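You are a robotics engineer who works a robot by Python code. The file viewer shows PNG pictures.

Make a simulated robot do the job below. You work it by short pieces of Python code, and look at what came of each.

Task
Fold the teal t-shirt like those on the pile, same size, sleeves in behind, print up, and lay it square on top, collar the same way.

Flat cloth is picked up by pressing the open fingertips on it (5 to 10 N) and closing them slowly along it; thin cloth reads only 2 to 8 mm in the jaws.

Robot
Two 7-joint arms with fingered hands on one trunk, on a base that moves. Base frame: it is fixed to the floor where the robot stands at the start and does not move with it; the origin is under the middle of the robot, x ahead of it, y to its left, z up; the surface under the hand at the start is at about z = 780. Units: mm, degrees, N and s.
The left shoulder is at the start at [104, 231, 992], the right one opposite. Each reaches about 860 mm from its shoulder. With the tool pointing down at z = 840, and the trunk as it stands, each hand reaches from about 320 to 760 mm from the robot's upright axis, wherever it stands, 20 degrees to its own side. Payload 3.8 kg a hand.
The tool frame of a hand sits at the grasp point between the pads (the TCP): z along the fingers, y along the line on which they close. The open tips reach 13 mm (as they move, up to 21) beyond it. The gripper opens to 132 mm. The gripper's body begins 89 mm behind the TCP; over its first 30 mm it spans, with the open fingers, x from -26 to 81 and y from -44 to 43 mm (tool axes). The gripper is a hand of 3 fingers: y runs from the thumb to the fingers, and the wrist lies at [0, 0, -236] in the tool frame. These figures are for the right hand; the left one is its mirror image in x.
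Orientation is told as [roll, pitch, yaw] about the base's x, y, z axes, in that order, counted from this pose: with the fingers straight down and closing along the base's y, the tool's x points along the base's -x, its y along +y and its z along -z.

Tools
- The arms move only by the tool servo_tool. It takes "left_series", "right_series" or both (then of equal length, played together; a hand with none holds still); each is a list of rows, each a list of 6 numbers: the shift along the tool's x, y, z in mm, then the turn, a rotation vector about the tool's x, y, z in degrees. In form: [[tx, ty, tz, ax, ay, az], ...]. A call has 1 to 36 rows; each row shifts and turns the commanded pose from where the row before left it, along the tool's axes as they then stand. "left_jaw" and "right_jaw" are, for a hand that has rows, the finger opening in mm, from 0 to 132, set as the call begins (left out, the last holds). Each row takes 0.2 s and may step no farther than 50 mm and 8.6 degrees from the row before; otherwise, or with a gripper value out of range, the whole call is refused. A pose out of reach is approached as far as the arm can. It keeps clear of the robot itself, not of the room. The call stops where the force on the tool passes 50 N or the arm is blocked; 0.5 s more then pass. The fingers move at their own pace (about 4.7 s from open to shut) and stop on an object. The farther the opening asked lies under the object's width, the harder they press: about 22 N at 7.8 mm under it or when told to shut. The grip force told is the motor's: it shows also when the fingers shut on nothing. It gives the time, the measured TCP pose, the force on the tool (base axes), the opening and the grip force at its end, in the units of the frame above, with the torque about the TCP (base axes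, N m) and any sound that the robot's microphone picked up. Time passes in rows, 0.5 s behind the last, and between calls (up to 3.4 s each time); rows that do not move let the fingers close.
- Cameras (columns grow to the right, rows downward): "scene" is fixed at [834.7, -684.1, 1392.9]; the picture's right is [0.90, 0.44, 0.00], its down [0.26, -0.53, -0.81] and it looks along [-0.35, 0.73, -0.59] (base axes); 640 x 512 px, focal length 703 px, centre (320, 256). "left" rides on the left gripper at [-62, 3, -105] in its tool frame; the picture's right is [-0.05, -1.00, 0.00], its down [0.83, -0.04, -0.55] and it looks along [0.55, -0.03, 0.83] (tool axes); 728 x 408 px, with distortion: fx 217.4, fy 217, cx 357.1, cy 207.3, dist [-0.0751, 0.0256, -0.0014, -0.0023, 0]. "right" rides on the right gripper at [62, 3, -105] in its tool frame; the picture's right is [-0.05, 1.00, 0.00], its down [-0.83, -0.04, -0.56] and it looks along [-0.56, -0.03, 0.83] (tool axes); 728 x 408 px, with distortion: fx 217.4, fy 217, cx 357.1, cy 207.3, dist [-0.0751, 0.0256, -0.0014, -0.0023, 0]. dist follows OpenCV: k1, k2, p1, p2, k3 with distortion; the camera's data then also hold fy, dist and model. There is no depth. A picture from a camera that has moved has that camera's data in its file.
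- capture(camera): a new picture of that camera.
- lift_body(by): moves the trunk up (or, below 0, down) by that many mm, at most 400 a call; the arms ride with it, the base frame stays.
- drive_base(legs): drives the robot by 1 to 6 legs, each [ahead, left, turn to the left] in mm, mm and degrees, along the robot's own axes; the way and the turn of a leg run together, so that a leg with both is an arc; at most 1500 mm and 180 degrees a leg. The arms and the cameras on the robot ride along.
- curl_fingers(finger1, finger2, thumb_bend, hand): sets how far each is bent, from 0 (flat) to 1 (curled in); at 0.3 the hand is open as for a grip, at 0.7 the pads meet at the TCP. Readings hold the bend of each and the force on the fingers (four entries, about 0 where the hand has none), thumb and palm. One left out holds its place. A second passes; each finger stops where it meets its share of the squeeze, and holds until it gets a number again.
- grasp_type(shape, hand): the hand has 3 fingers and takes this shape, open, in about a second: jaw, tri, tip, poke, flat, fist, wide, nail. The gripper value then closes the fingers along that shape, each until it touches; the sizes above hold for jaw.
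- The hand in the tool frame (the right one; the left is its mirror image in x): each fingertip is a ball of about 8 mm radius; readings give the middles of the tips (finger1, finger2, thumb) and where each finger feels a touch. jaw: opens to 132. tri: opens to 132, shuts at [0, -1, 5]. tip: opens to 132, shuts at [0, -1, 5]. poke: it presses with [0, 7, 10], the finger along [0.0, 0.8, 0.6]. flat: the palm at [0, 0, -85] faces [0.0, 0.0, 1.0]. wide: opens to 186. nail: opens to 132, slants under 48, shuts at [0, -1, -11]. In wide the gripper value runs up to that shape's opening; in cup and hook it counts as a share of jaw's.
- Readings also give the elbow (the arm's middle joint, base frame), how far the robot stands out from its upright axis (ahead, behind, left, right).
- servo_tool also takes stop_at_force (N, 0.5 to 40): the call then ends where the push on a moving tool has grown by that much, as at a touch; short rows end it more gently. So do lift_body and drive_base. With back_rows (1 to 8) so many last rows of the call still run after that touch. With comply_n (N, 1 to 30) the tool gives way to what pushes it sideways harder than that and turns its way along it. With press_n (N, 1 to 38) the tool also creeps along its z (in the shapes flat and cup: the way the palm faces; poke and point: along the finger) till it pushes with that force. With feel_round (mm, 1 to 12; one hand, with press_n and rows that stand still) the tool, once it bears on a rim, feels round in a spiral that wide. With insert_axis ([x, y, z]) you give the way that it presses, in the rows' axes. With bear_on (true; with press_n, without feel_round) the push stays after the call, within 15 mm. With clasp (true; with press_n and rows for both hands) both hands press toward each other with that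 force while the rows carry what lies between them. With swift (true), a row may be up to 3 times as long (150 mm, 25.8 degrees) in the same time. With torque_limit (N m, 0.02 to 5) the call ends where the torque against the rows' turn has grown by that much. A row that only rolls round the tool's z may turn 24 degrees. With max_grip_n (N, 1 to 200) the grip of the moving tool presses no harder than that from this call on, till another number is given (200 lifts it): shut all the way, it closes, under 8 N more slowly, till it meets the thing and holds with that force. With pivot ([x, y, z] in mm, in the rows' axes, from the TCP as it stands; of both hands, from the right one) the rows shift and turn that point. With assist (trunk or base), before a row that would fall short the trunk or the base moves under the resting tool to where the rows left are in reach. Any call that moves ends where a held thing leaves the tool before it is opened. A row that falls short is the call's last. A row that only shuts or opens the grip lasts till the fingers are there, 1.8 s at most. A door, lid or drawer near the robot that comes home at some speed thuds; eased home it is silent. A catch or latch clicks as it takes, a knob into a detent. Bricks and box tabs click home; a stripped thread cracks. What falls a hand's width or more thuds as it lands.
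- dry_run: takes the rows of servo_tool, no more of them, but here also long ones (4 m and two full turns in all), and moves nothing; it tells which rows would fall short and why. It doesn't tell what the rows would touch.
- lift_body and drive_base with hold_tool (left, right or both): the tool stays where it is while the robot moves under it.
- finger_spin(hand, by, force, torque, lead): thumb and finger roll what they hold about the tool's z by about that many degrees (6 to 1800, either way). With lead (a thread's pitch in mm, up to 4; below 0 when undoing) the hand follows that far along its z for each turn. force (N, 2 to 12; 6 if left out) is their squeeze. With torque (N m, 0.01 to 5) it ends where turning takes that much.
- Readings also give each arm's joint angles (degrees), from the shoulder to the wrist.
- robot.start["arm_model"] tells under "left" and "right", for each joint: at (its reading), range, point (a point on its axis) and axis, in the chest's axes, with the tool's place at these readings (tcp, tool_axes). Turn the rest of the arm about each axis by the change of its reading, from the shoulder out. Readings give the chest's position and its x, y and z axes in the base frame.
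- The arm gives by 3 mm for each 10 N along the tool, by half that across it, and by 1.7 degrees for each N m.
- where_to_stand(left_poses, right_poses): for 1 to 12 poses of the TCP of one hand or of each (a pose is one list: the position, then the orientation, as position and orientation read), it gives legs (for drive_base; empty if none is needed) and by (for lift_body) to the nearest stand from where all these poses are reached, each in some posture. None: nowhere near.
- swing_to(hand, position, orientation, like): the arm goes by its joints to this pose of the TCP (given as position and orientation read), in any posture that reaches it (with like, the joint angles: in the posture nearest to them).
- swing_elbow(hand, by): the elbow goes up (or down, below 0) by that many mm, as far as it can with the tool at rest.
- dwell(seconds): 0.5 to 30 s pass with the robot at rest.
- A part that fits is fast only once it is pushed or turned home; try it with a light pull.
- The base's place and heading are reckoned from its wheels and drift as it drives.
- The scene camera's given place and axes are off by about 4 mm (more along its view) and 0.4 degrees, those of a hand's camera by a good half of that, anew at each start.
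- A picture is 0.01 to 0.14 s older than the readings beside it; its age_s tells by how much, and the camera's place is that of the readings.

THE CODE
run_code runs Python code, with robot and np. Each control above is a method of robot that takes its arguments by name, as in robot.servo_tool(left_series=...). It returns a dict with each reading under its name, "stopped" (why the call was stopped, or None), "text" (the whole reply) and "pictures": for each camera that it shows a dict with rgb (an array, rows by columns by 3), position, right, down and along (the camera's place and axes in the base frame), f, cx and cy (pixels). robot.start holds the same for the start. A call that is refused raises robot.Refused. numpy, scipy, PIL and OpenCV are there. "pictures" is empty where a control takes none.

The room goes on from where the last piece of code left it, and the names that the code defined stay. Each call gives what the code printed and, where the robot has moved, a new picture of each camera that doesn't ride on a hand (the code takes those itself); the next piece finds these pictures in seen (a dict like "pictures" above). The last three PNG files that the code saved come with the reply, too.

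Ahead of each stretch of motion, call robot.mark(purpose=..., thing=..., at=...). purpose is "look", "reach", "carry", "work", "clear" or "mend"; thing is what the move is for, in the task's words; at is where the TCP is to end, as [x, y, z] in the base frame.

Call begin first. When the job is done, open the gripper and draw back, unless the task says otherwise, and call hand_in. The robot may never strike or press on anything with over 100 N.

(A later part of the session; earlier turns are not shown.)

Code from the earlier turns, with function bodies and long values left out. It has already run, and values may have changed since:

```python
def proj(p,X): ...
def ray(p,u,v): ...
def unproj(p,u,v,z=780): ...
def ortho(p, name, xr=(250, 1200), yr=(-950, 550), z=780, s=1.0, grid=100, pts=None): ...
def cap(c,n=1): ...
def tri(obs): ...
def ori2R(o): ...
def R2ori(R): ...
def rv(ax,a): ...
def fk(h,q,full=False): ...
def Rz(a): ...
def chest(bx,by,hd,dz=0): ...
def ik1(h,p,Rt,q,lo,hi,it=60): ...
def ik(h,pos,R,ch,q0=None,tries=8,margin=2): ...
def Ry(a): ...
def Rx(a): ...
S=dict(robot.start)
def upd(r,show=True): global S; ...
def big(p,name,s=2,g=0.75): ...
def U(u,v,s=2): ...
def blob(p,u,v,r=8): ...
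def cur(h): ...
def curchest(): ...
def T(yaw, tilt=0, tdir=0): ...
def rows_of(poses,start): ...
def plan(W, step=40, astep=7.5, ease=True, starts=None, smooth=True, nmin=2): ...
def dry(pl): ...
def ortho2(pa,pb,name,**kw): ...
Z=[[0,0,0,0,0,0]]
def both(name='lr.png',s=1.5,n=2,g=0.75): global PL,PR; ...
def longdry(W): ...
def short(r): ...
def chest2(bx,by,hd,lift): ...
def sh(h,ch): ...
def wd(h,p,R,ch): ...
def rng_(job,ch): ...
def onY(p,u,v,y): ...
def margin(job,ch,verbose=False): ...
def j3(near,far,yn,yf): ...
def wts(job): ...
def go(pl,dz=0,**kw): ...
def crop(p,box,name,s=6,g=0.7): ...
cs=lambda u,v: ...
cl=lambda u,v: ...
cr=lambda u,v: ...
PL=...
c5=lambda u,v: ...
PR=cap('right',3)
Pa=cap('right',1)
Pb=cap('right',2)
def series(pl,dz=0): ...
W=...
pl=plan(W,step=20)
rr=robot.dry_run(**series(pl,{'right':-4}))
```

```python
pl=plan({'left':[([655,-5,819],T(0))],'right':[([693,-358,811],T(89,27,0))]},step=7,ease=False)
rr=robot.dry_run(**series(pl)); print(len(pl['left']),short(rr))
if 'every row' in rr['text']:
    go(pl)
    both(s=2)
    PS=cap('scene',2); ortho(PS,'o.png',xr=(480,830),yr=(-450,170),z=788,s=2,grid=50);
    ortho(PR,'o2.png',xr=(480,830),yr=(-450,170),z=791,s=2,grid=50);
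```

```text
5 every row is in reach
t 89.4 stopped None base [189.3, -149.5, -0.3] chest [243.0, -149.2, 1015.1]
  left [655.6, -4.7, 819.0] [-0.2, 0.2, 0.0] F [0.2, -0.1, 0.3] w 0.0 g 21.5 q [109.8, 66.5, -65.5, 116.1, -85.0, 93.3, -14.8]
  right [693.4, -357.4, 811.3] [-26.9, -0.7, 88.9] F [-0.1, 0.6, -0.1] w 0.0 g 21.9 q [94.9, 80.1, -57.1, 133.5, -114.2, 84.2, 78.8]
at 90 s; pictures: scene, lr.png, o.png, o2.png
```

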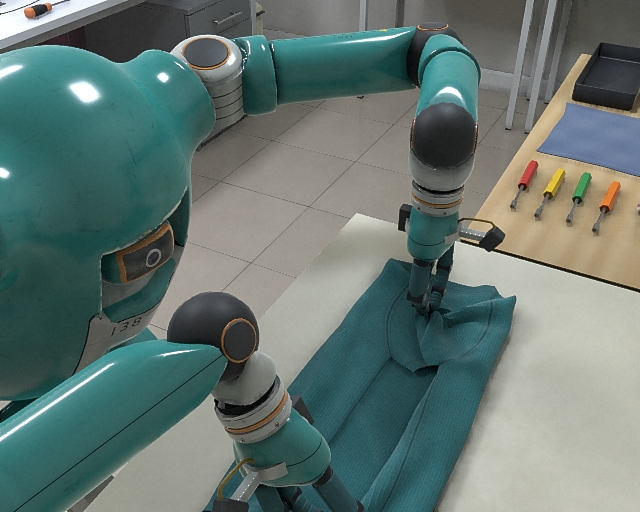

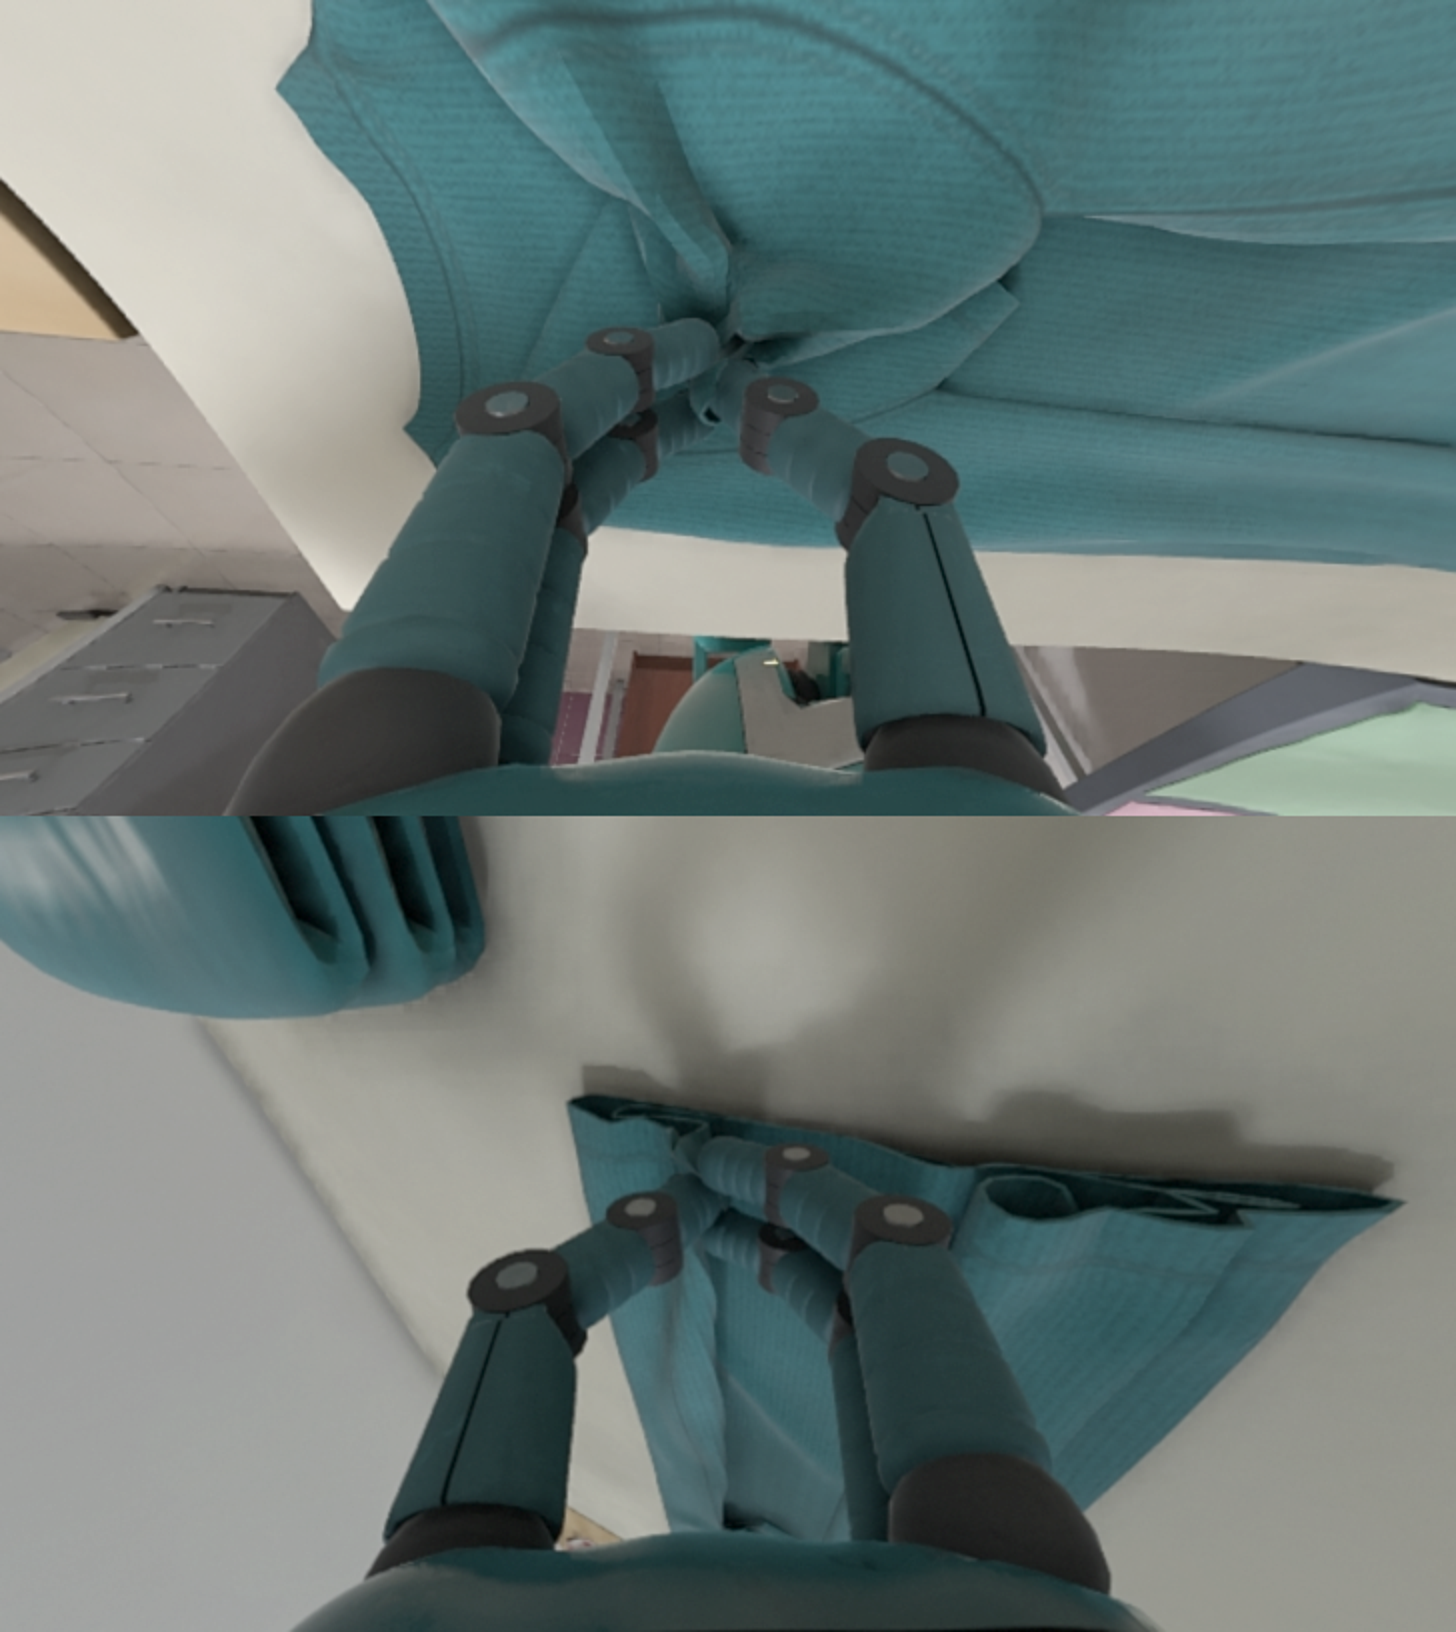

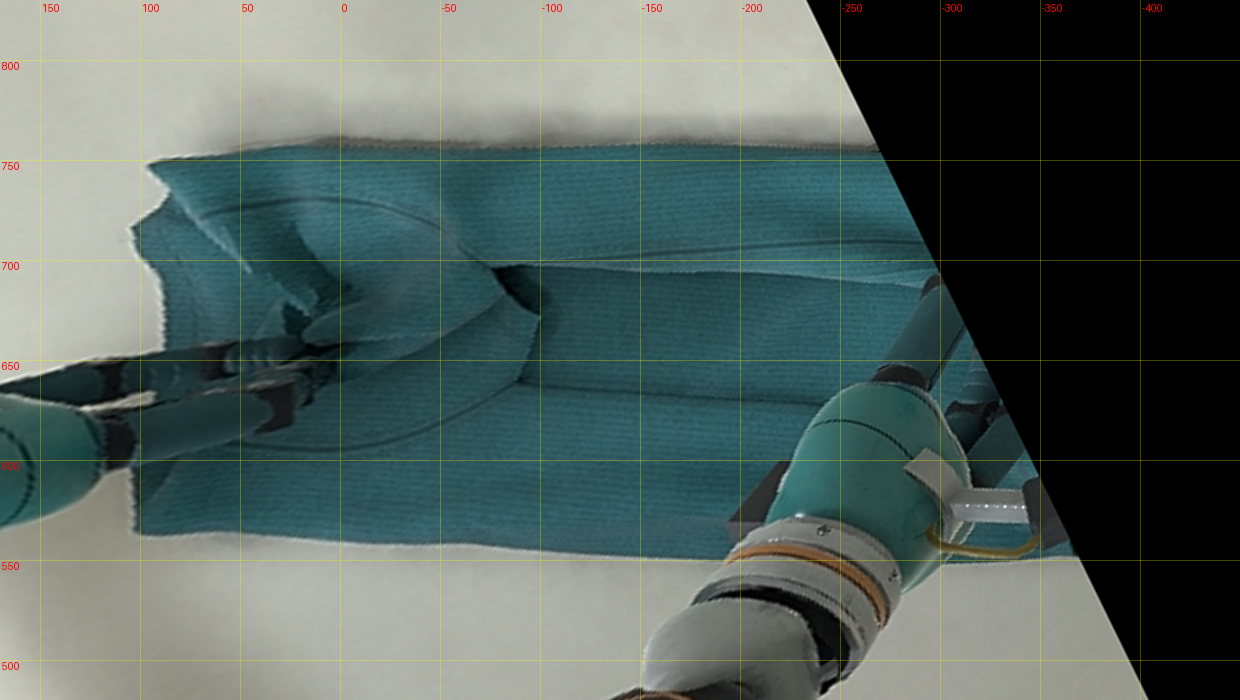

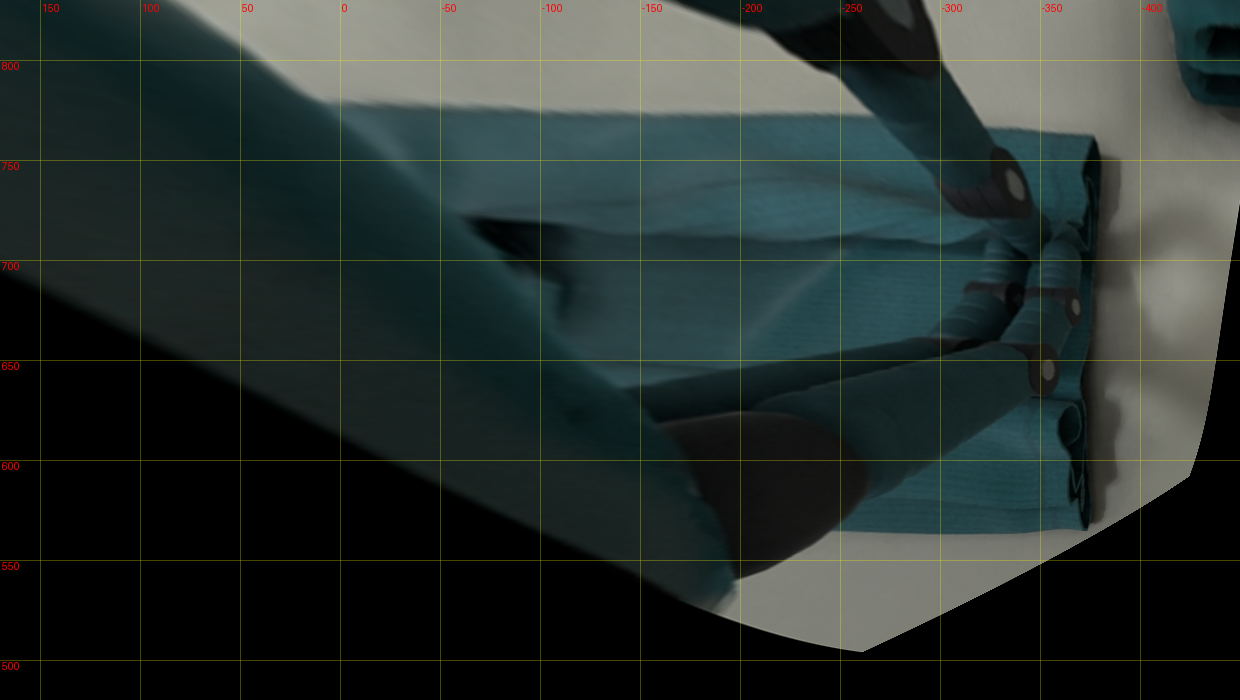

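```python
W={'left':[([653,-5,822],T(0)),([652,-5,835],T(0)),([660,0,860],T(0)),([690,20,900],T(0))],
   'right':[([680,-358,813],T(89,20,0)),([662,-358,813],T(89,12,0)),([648,-356,828],T(89,5,0)),([635,-320,895],T(100,0,0))]}
pl=plan(W,step=16,astep=5)
pl['left']=[cur('left')]*5+pl['left']
pl['right']=[(np.array([693,-357.5,811+k*.6]),T(89,27-k*.4,0)) for k in (1,2,3,4,5)]+pl['right']
rr=robot.dry_run(**series(pl)); print(len(pl['left']),short(rr))
if 'every row' in rr['text']:
    robot.mark(purpose='clear',thing='teal t-shirt',at=[690,20,900])
    go(pl,left_jaw=36,right_jaw=28)
    both(s=2)
    PS=cap('scene',3); ortho(PS,'o.png',xr=(480,830),yr=(-450,170),z=788,s=2,grid=50);
    ortho2(PL,PR,'o2.png',xr=(480,830),yr=(-450,170),z=790,s=2,grid=50);
```

```text
17 every row is in reach
t 93.9 stopped None base [189.3, -149.5, -0.3] chest [243.4, -149.1, 1012.3]
  left [688.5, 20.2, 900.5] [0.1, -0.2, 0.0] F [-0.4, -0.1, 0.3] w 37.8 g 0.0 q [118.2, 68.8, -62.6, 106.5, -77.8, 101.4, -23.2]
  right [634.7, -320.4, 895.4] [0.0, 0.4, 100.1] F [-0.3, 0.1, -0.2] w 29.4 g 0.1 q [111.9, 70.7, -53.7, 118.3, -76.3, 104.2, 65.7]
at 94 s; pictures: scene, lr.png, o.png, o2.png
```

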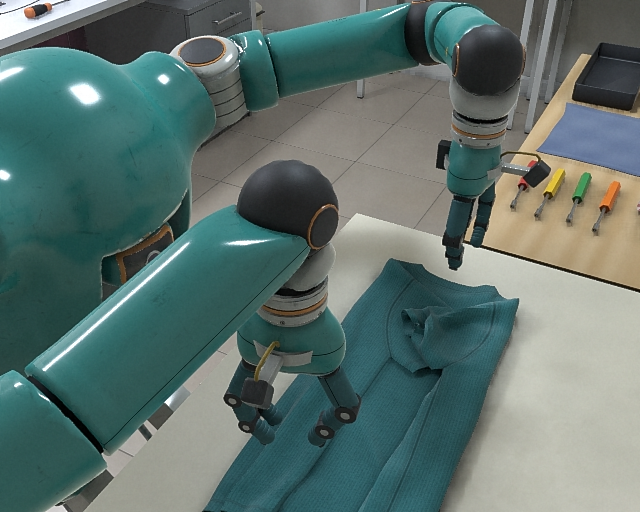

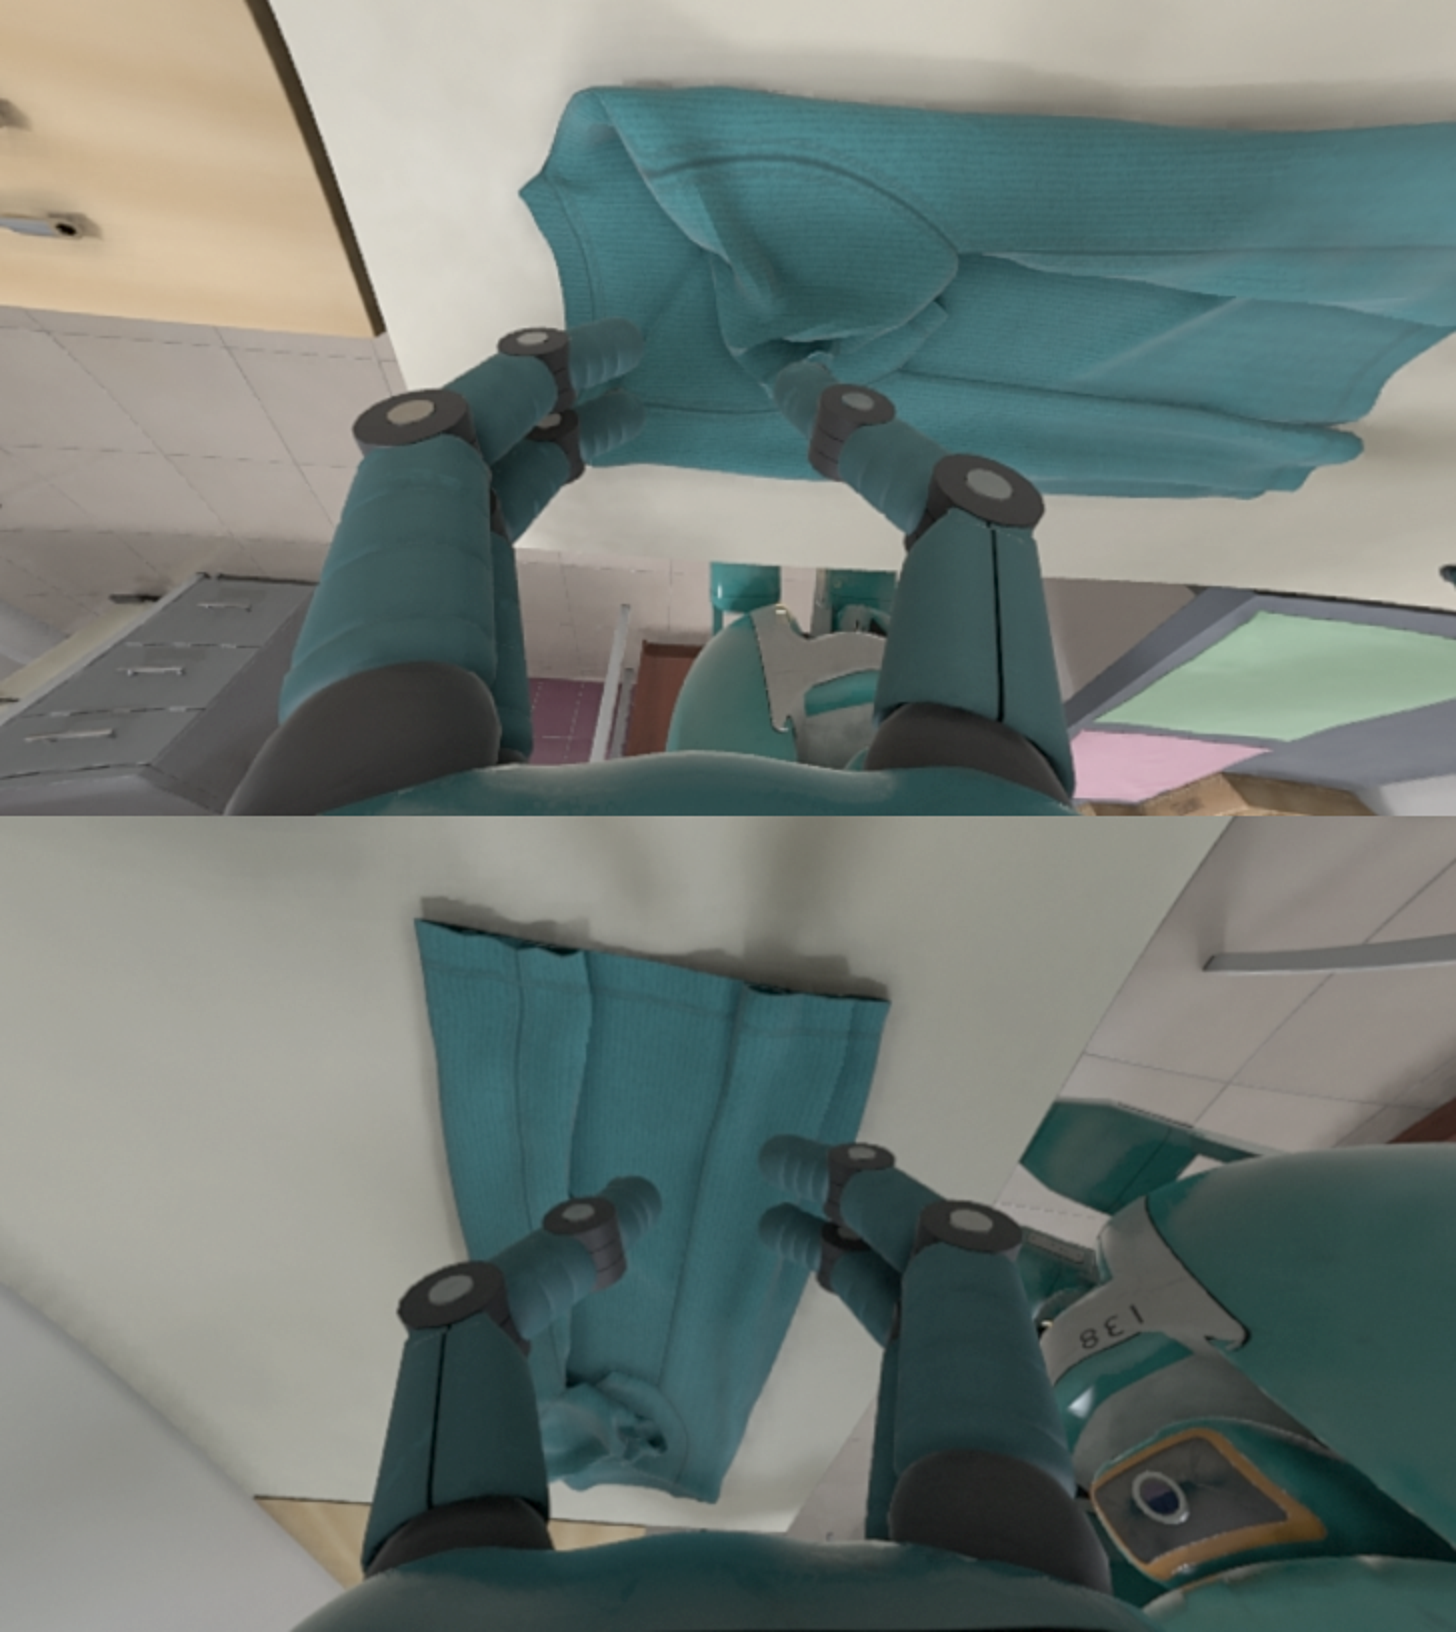

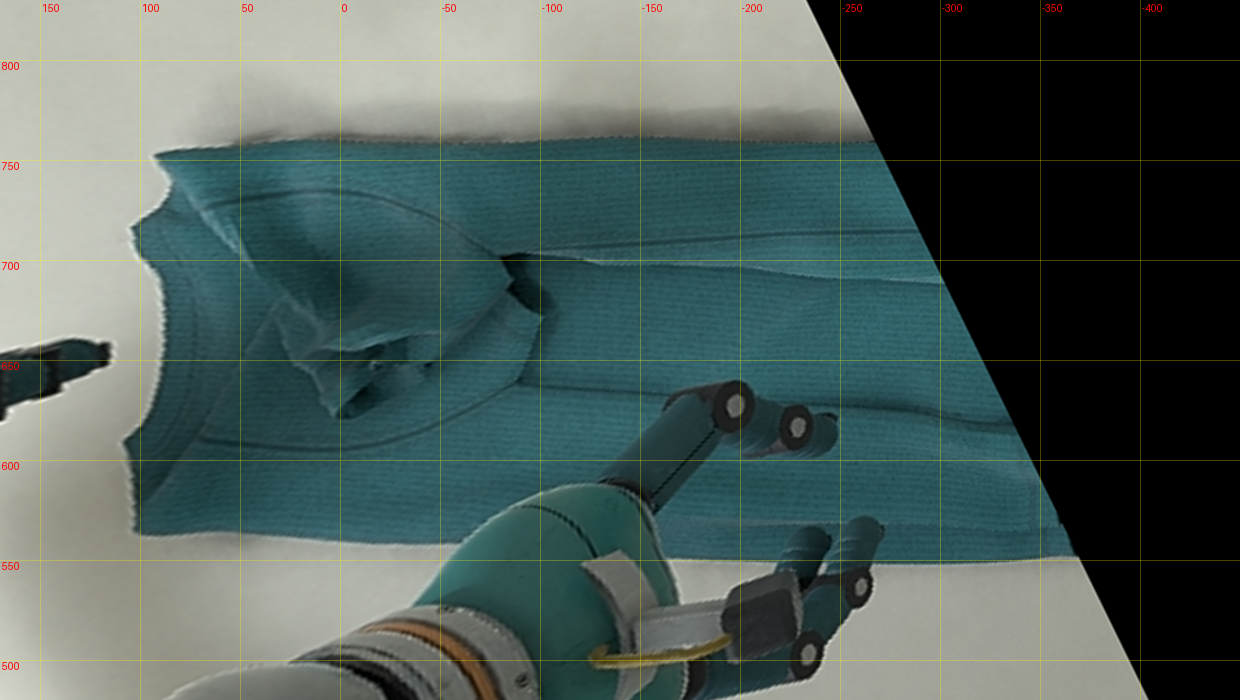

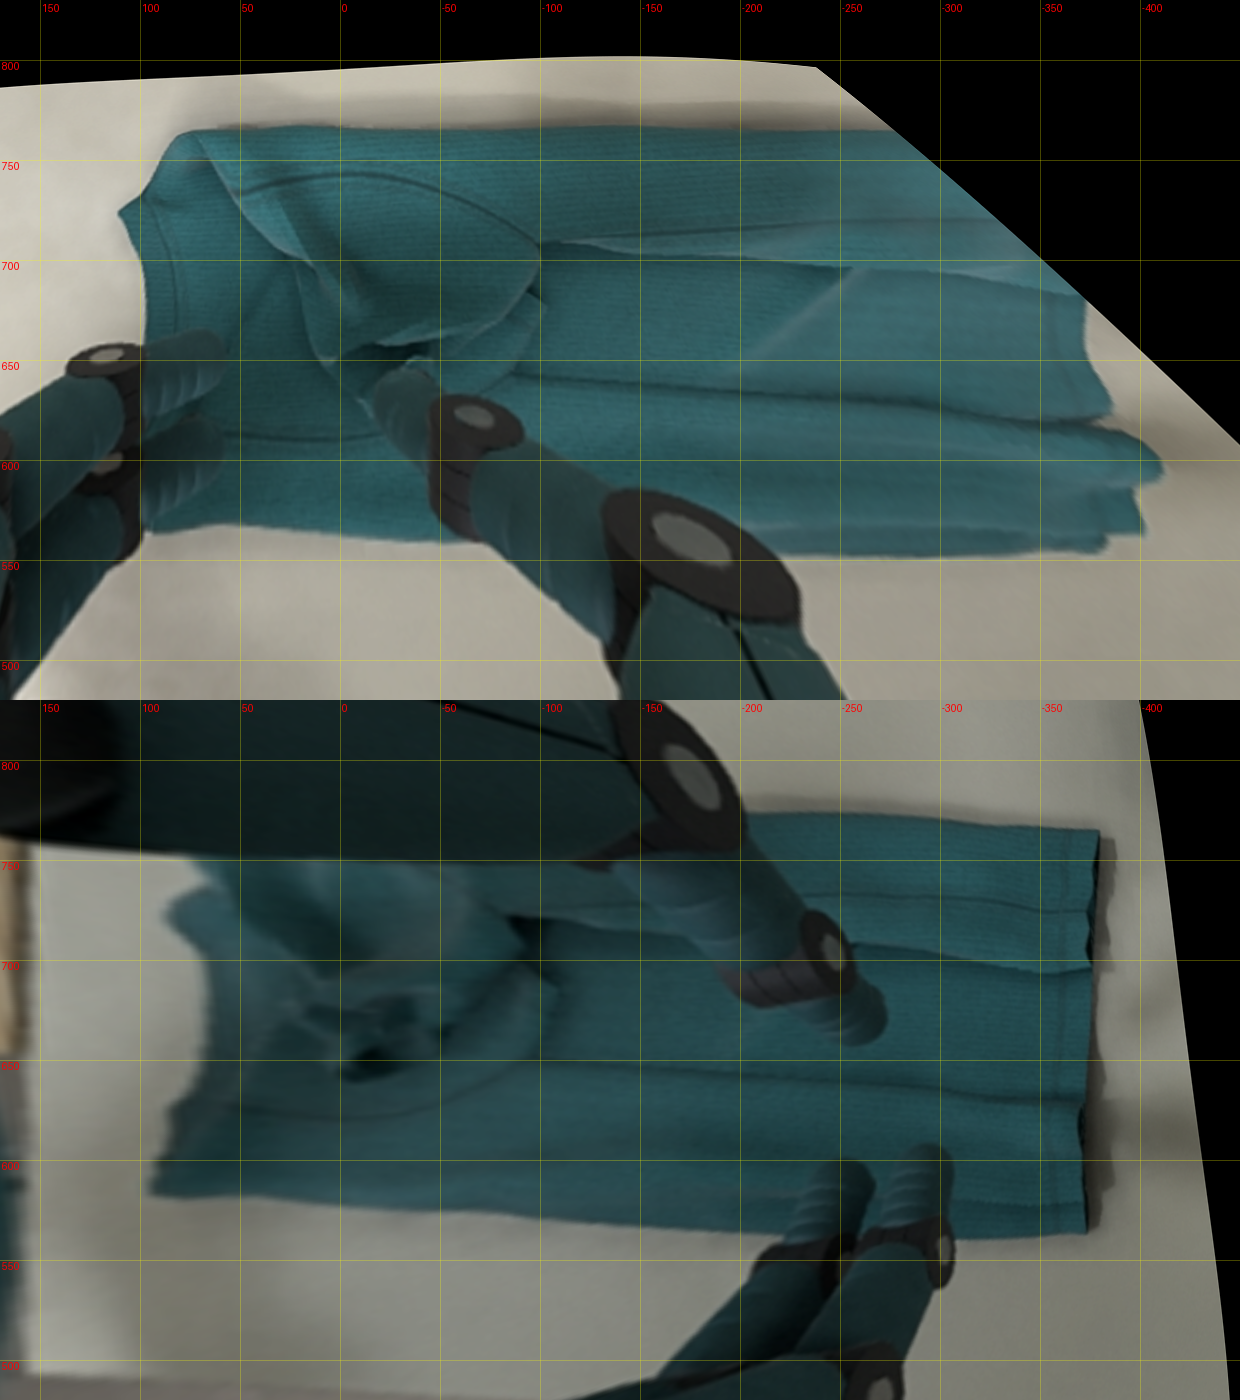

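```python
cp,cR=curchest(); b0=np.array([*S['robot x, y, heading'][:2],0]); h0=-0.1
crel=Rz(-h0)@(cp-b0); cRrel=Rz(-h0)@cR; print(crel,cRrel.round(3))
def chest3(bx,by,hd): return np.array([bx,by,0])+Rz(hd)@crel,Rz(hd)@cRrel
def j3(yn):
    return [('left',[740,-358,798],T(0)),('right',[581,-352,800],T(yn)),('left',[744,-140,960],T(0)),('right',[585,-140,960],T(yn)),('left',[748,75,820],T(0)),('right',[590,80,820],T(yn)),('left',[748,110,830],T(0)),('right',[590,115,830],T(yn)),('left',[744,-120,800],T(0)),('right',[585,-120,800],T(yn))]
res=[]
for bx in (200,230,260):
  for by in (-150,-110,-70,-30):
    for hd in (-15,-22,-30):
        ch=chest3(bx,by,hd); lo,hi=rng_(j3(0),ch)
        if lo>290 and hi<605: res.append((margin(j3(180),ch),margin(j3(0),ch),bx,by,hd,round(lo),round(hi)))
for r_ in sorted(res,reverse=True)[:14]: print(r_)
```

```text
[5.40992195e+01 4.94421655e-01 1.01230000e+03] [[ 0.85   0.     0.527]
 [-0.     1.    -0.   ]
 [-0.527  0.     0.85 ]]
(12, 1, 260, -30, -22, 315, 590)
(12, 1, 230, -70, -15, 318, 603)
(6, 6, 230, -30, -30, 320, 571)
(6, 6, 230, -70, -22, 343, 573)
(6, 6, 200, -30, -30, 350, 588)
(6, 6, 200, -70, -22, 373, 591)
(6, 6, 200, -110, -15, 347, 593)
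(6, 1, 230, -110, -15, 317, 576)
(1, 1, 260, -110, -22, 312, 578)
(1, 1, 230, -70, -30, 319, 585)
(1, 1, 230, -110, -22, 342, 595)
(-1, -1, 260, -30, -30, 290, 556)
(-1, -1, 260, -70, -22, 313, 556)
(-1, -1, 260, -110, -30, 291, 597)
at 94 s; pictures: none, as the robot has not moved
```

```python
def j5(yn,t0=55,d0=-70):
    return [('left',[950,-668,1065],T(0,t0,d0)),('right',[788,-668,1065],T(yn,t0,d0)),('left',[950,-560,965],T(0,42,-80)),('right',[788,-560,965],T(yn,42,-80)),('left',[950,-450,862],T(0,30,-90)),('right',[788,-450,862],T(yn,30,-90)),('left',[950,-395,865],T(0,10,-90)),('right',[788,-395,865],T(yn,10,-90))]
res=[]
for bx in (270,300,330):
  for by in (-150,-190,-230):
    for hd in (-30,-40,-50):
        ch=chest3(bx,by,hd); lo,hi=rng_(j5(0),ch)
        if hi<622: res.append((margin(j5(180),ch),margin(j5(0),ch),bx,by,hd,round(lo),round(hi)))
for r_ in sorted(res,key=lambda r:r[-1])[:14]: print(r_)
print(wts(j5(0)),wts(j5(180)),wts(j5(0,60,-55)),wts(j5(180,60,-55)))
margin(j3(0),chest3(225,-65,-20),True);margin(j3(180),chest3(225,-65,-20),True)
print(wts(j3(0)),wts(j3(180)))
```

```text
(12, 12, 330, -230, -40, 453, 550)
(12, 12, 330, -190, -40, 474, 554)
(12, 12, 330, -230, -30, 456, 566)
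(12, 12, 300, -190, -40, 499, 573)
(12, 12, 330, -150, -50, 460, 576)
(12, 12, 300, -230, -40, 480, 579)
(12, 12, 330, -190, -50, 439, 579)
(12, 12, 330, -150, -40, 497, 585)
(12, 12, 300, -230, -30, 484, 586)
(12, 12, 330, -230, -50, 420, 586)
(12, 12, 330, -190, -30, 459, 596)
(12, 12, 270, -190, -40, 525, 601)
(12, 12, 300, -150, -40, 521, 602)
(12, 12, 270, -230, -30, 512, 606)
legs: [[225.0, 0.0, 0.0], [0.0, 0.0, -30.0]] by: 100.0 legs: [[225.0, 0.0, 0.0], [0.0, 0.0, -30.0]] by: 100.0 legs: [[225.0, 0.0, 0.0], [0.0, 0.0, -30.0]] by: 100.0 legs: [[225.0, 0.0, 0.0], [0.0, 0.0, -30.0]] by: 100.0
left [740, -358, 798] 20 589 [125.  16. -75.  50. -89.  91.  -9.]
right [581, -352, 800] 20 345 [105.  68. -63. 124. -87.  93. 150.]
left [744, -140, 960] 20 465 [142.  61. -85.  94. -66.  95.  -5.]
right [585, -140, 960] 6 423 [159.  41. -91. 105. -53.  80. 162.]
left [748, 75, 820] 20 356 [125.  97. -91. 122. -79.  81. -20.]
right [590, 80, 820] 6 530 [ 163.   -3. -103.   74.  -44.   63.  164.]
left [748, 110, 830] 20 354 [125. 103. -91. 122. -78.  82. -25.]
right [590, 115, 830] 6 557 [ 163.   -9. -101.   64.  -43.   68.  162.]
left [744, -120, 800] 20 423 [127.  63. -90. 106. -80.  79.  -1.]
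right [585, -120, 800] 6 399 [ 163.   25. -116.  111.  -54.   47.  163.]
left [740, -358, 798] 20 589 [125.  16. -75.  50. -89.  91.  -9.]
right [581, -352, 800] 20 345 [104.  67. -61. 124. -88.  95. -29.]
left [744, -140, 960] 20 465 [142.  61. -85.  94. -66.  95.  -5.]
right [585, -140, 960] 20 423 [143.  38. -70. 105. -64.  95.  -9.]
left [748, 75, 820] 20 356 [125.  97. -91. 122. -79.  81. -20.]
right [590, 80, 820] 20 530 [142.  -3. -81.  74. -75.  83.  -4.]
left [748, 110, 830] 20 354 [125. 103. -91. 122. -78.  82. -25.]
right [590, 115, 830] 12 557 [144.  -9. -79.  64. -74.  85.  -7.]
left [744, -120, 800] 20 423 [127.  63. -90. 106. -80.  79.  -1.]
right [585, -120, 800] 20 399 [133.  32. -85. 112. -81.  79.  -3.]
legs: None by: None legs: None by: None
at 94 s; pictures: scene
```

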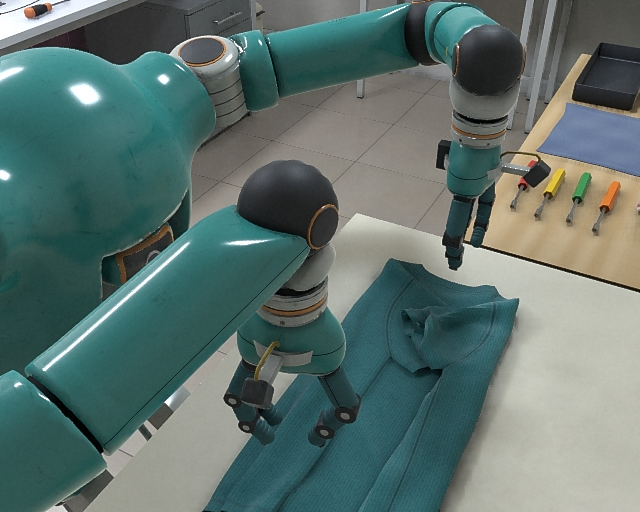

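```python
for yn in (0,180):
    J=j3(yn)
    for nm,sel in [('hem',[0,1]),('apex',[2,3]),('collar',[4,5]),('brush',[6,7]),('fold',[8,9]),('hem+collar',[0,1,4,5]),('hem+apex+collar+fold',[0,1,2,3,4,5,8,9]),('R all',[1,3,5,7,9]),('L all',[0,2,4,6,8])]:
        print(yn,nm,wts([J[i] for i in sel]))
```

```text
0 hem legs: [[75.0, -75.0, 0.0], [0.0, 0.0, -15.0]] by: 0.0
0 apex legs: [[75.0, 0.0, 0.0]] by: 0.0
0 collar legs: [[0.0, 75.0, 0.0]] by: 0.0
0 brush legs: [[75.0, 75.0, 0.0]] by: 0.0
0 fold legs: [] by: 0.0
0 hem+collar legs: [[150.0, 0.0, 0.0], [0.0, 0.0, -15.0]] by: 100.0
0 hem+apex+collar+fold legs: [[150.0, 0.0, 0.0], [0.0, 0.0, -15.0]] by: 100.0
0 R all legs: [[75.0, 75.0, 0.0]] by: 0.0
0 L all legs: [[75.0, -75.0, 0.0], [0.0, 0.0, -15.0]] by: 0.0
180 hem legs: [[75.0, -75.0, 0.0], [0.0, 0.0, -15.0]] by: 0.0
180 apex legs: [[75.0, 0.0, 0.0]] by: 0.0
180 collar legs: [[0.0, 75.0, 0.0]] by: 0.0
180 brush legs: [[75.0, 75.0, 0.0]] by: 0.0
180 fold legs: [] by: 0.0
180 hem+collar legs: [[150.0, 0.0, 0.0], [0.0, 0.0, -15.0]] by: 100.0
180 hem+apex+collar+fold legs: [[150.0, 0.0, 0.0], [0.0, 0.0, -15.0]] by: 100.0
180 R all legs: [[75.0, 75.0, 0.0]] by: 0.0
180 L all legs: [[75.0, -75.0, 0.0], [0.0, 0.0, -15.0]] by: 0.0
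at 94 s; pictures: scene
```

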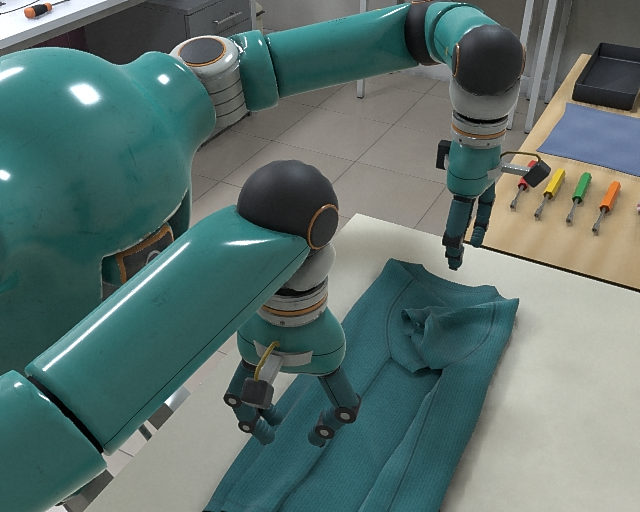

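```python
longdry({'left':[([744,-120,860],T(0)),([744,-120,800],T(0))],'right':[([590,-150,860],T(180)),([585,-120,800],T(180))]})
ch=chest3(235,-85,-15); print(margin(j3(180),ch,True))
```

```text
every row is in reach
left [740, -358, 798] 20 588 [126.  12. -75.  50. -89.  91. -10.]
right [581, -352, 800] 12 312 [ 97.  71. -53. 131. -87.  97. -22.]
left [744, -140, 960] 20 467 [142.  57. -83.  94. -66.  95.  -6.]
right [585, -140, 960] 20 406 [142.  41. -69. 109. -64.  95.  -2.]
left [748, 75, 820] 20 362 [124.  93. -89. 121. -79.  81. -21.]
right [590, 80, 820] 20 524 [141.  -1. -80.  77. -76.  83.   1.]
left [748, 110, 830] 20 361 [124.  99. -89. 121. -78.  82. -27.]
right [590, 115, 830] 12 552 [143.  -7. -79.  66. -75.  85.  -2.]
left [744, -120, 800] 20 425 [127.  59. -89. 106. -80.  80.  -2.]
right [585, -120, 800] 20 381 [132.  34. -85. 116. -81.  79.   5.]
12
at 94 s; pictures: scene
```

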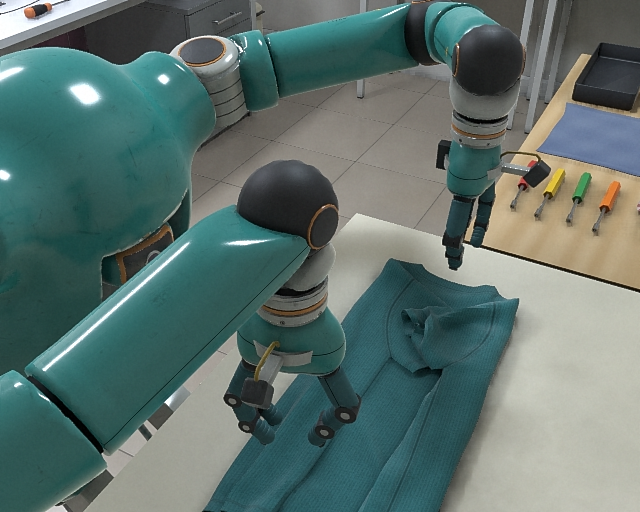

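```python
robot.mark(purpose='reach',thing='teal t-shirt',at=[740,-358,800])
upd(robot.drive_base(legs=[[38,70,-15]]))
longdry({'left':[([740,-356,860],T(-2)),([740,-358,798],T(-2)),([744,-140,950],T(-2)),([748,75,820],T(-2)),([748,110,830],T(-2)),([744,-120,800],T(-2))],
         'right':[([581,-352,860],T(178)),([581,-352,800],T(178)),([585,-140,950],T(178)),([590,80,820],T(178)),([590,115,830],T(178)),([585,-120,800],T(178))]})
```

```text
t 95.5 stopped None base [238.9, -82.2, -14.0] chest [288.6, -96.6, 1012.2]
  left [762.1, -43.8, 900.1] [0.1, -0.3, -14.4] F [-0.1, -0.1, 0.2] w 37.8 g 0.1 q [118.2, 68.7, -62.6, 106.4, -77.9, 101.4, -23.2]
  right [625.1, -359.9, 895.1] [0.0, 0.3, 85.7] F [-0.2, 0.2, -0.1] w 29.4 g 0.0 q [111.9, 70.8, -53.7, 118.3, -76.3, 104.1, 65.7]
every row is in reach
at 96 s; pictures: scene
```

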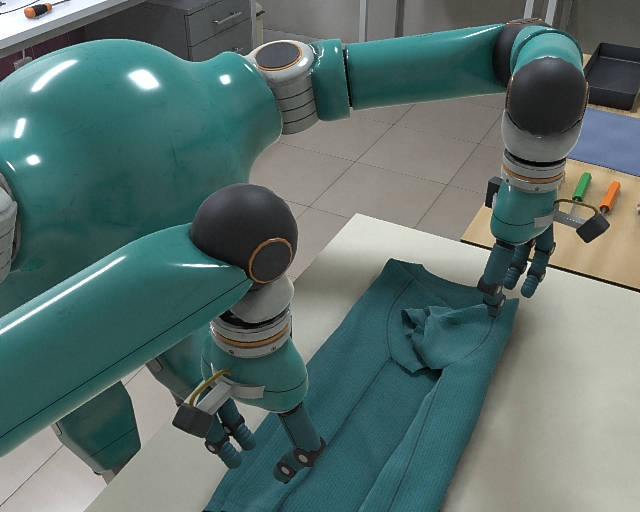

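```python
PL0=cap('left',3)
ortho(PL0,'o2.png',xr=(480,830),yr=(-450,170),z=788,s=2,grid=50);
pl=plan({'left':[([741,-352,858],T(-2))],'right':[([582,-350,858],T(178))]})
rr=robot.dry_run(**series(pl)); print(len(pl['left']),short(rr))
if 'every row' in rr['text']:
    go(pl,left_jaw=32,right_jaw=33)
    both(s=2)
    ortho2(PL,PR,'o.png',xr=(500,830),yr=(-450,-150),z=790,s=3,grid=25);
```

```text
15 every row is in reach
t 99.0 stopped None base [239.1, -82.0, -14.0] chest [289.0, -96.8, 1011.9]
  left [740.5, -352.0, 858.6] [-0.2, 0.1, -1.9] F [0.1, 0.2, 0.1] w 31.0 g 0.1 q [130.6, 13.1, -70.9, 49.2, -87.7, 96.9, -12.7]
  right [582.0, -349.8, 858.5] [-0.2, -0.1, 178.0] F [0.0, 0.2, -0.1] w 33.8 g 0.0 q [101.8, 71.1, -46.7, 129.3, -78.6, 103.6, -19.3]
at 99 s; pictures: scene, o2.png, lr.png, o.png
```

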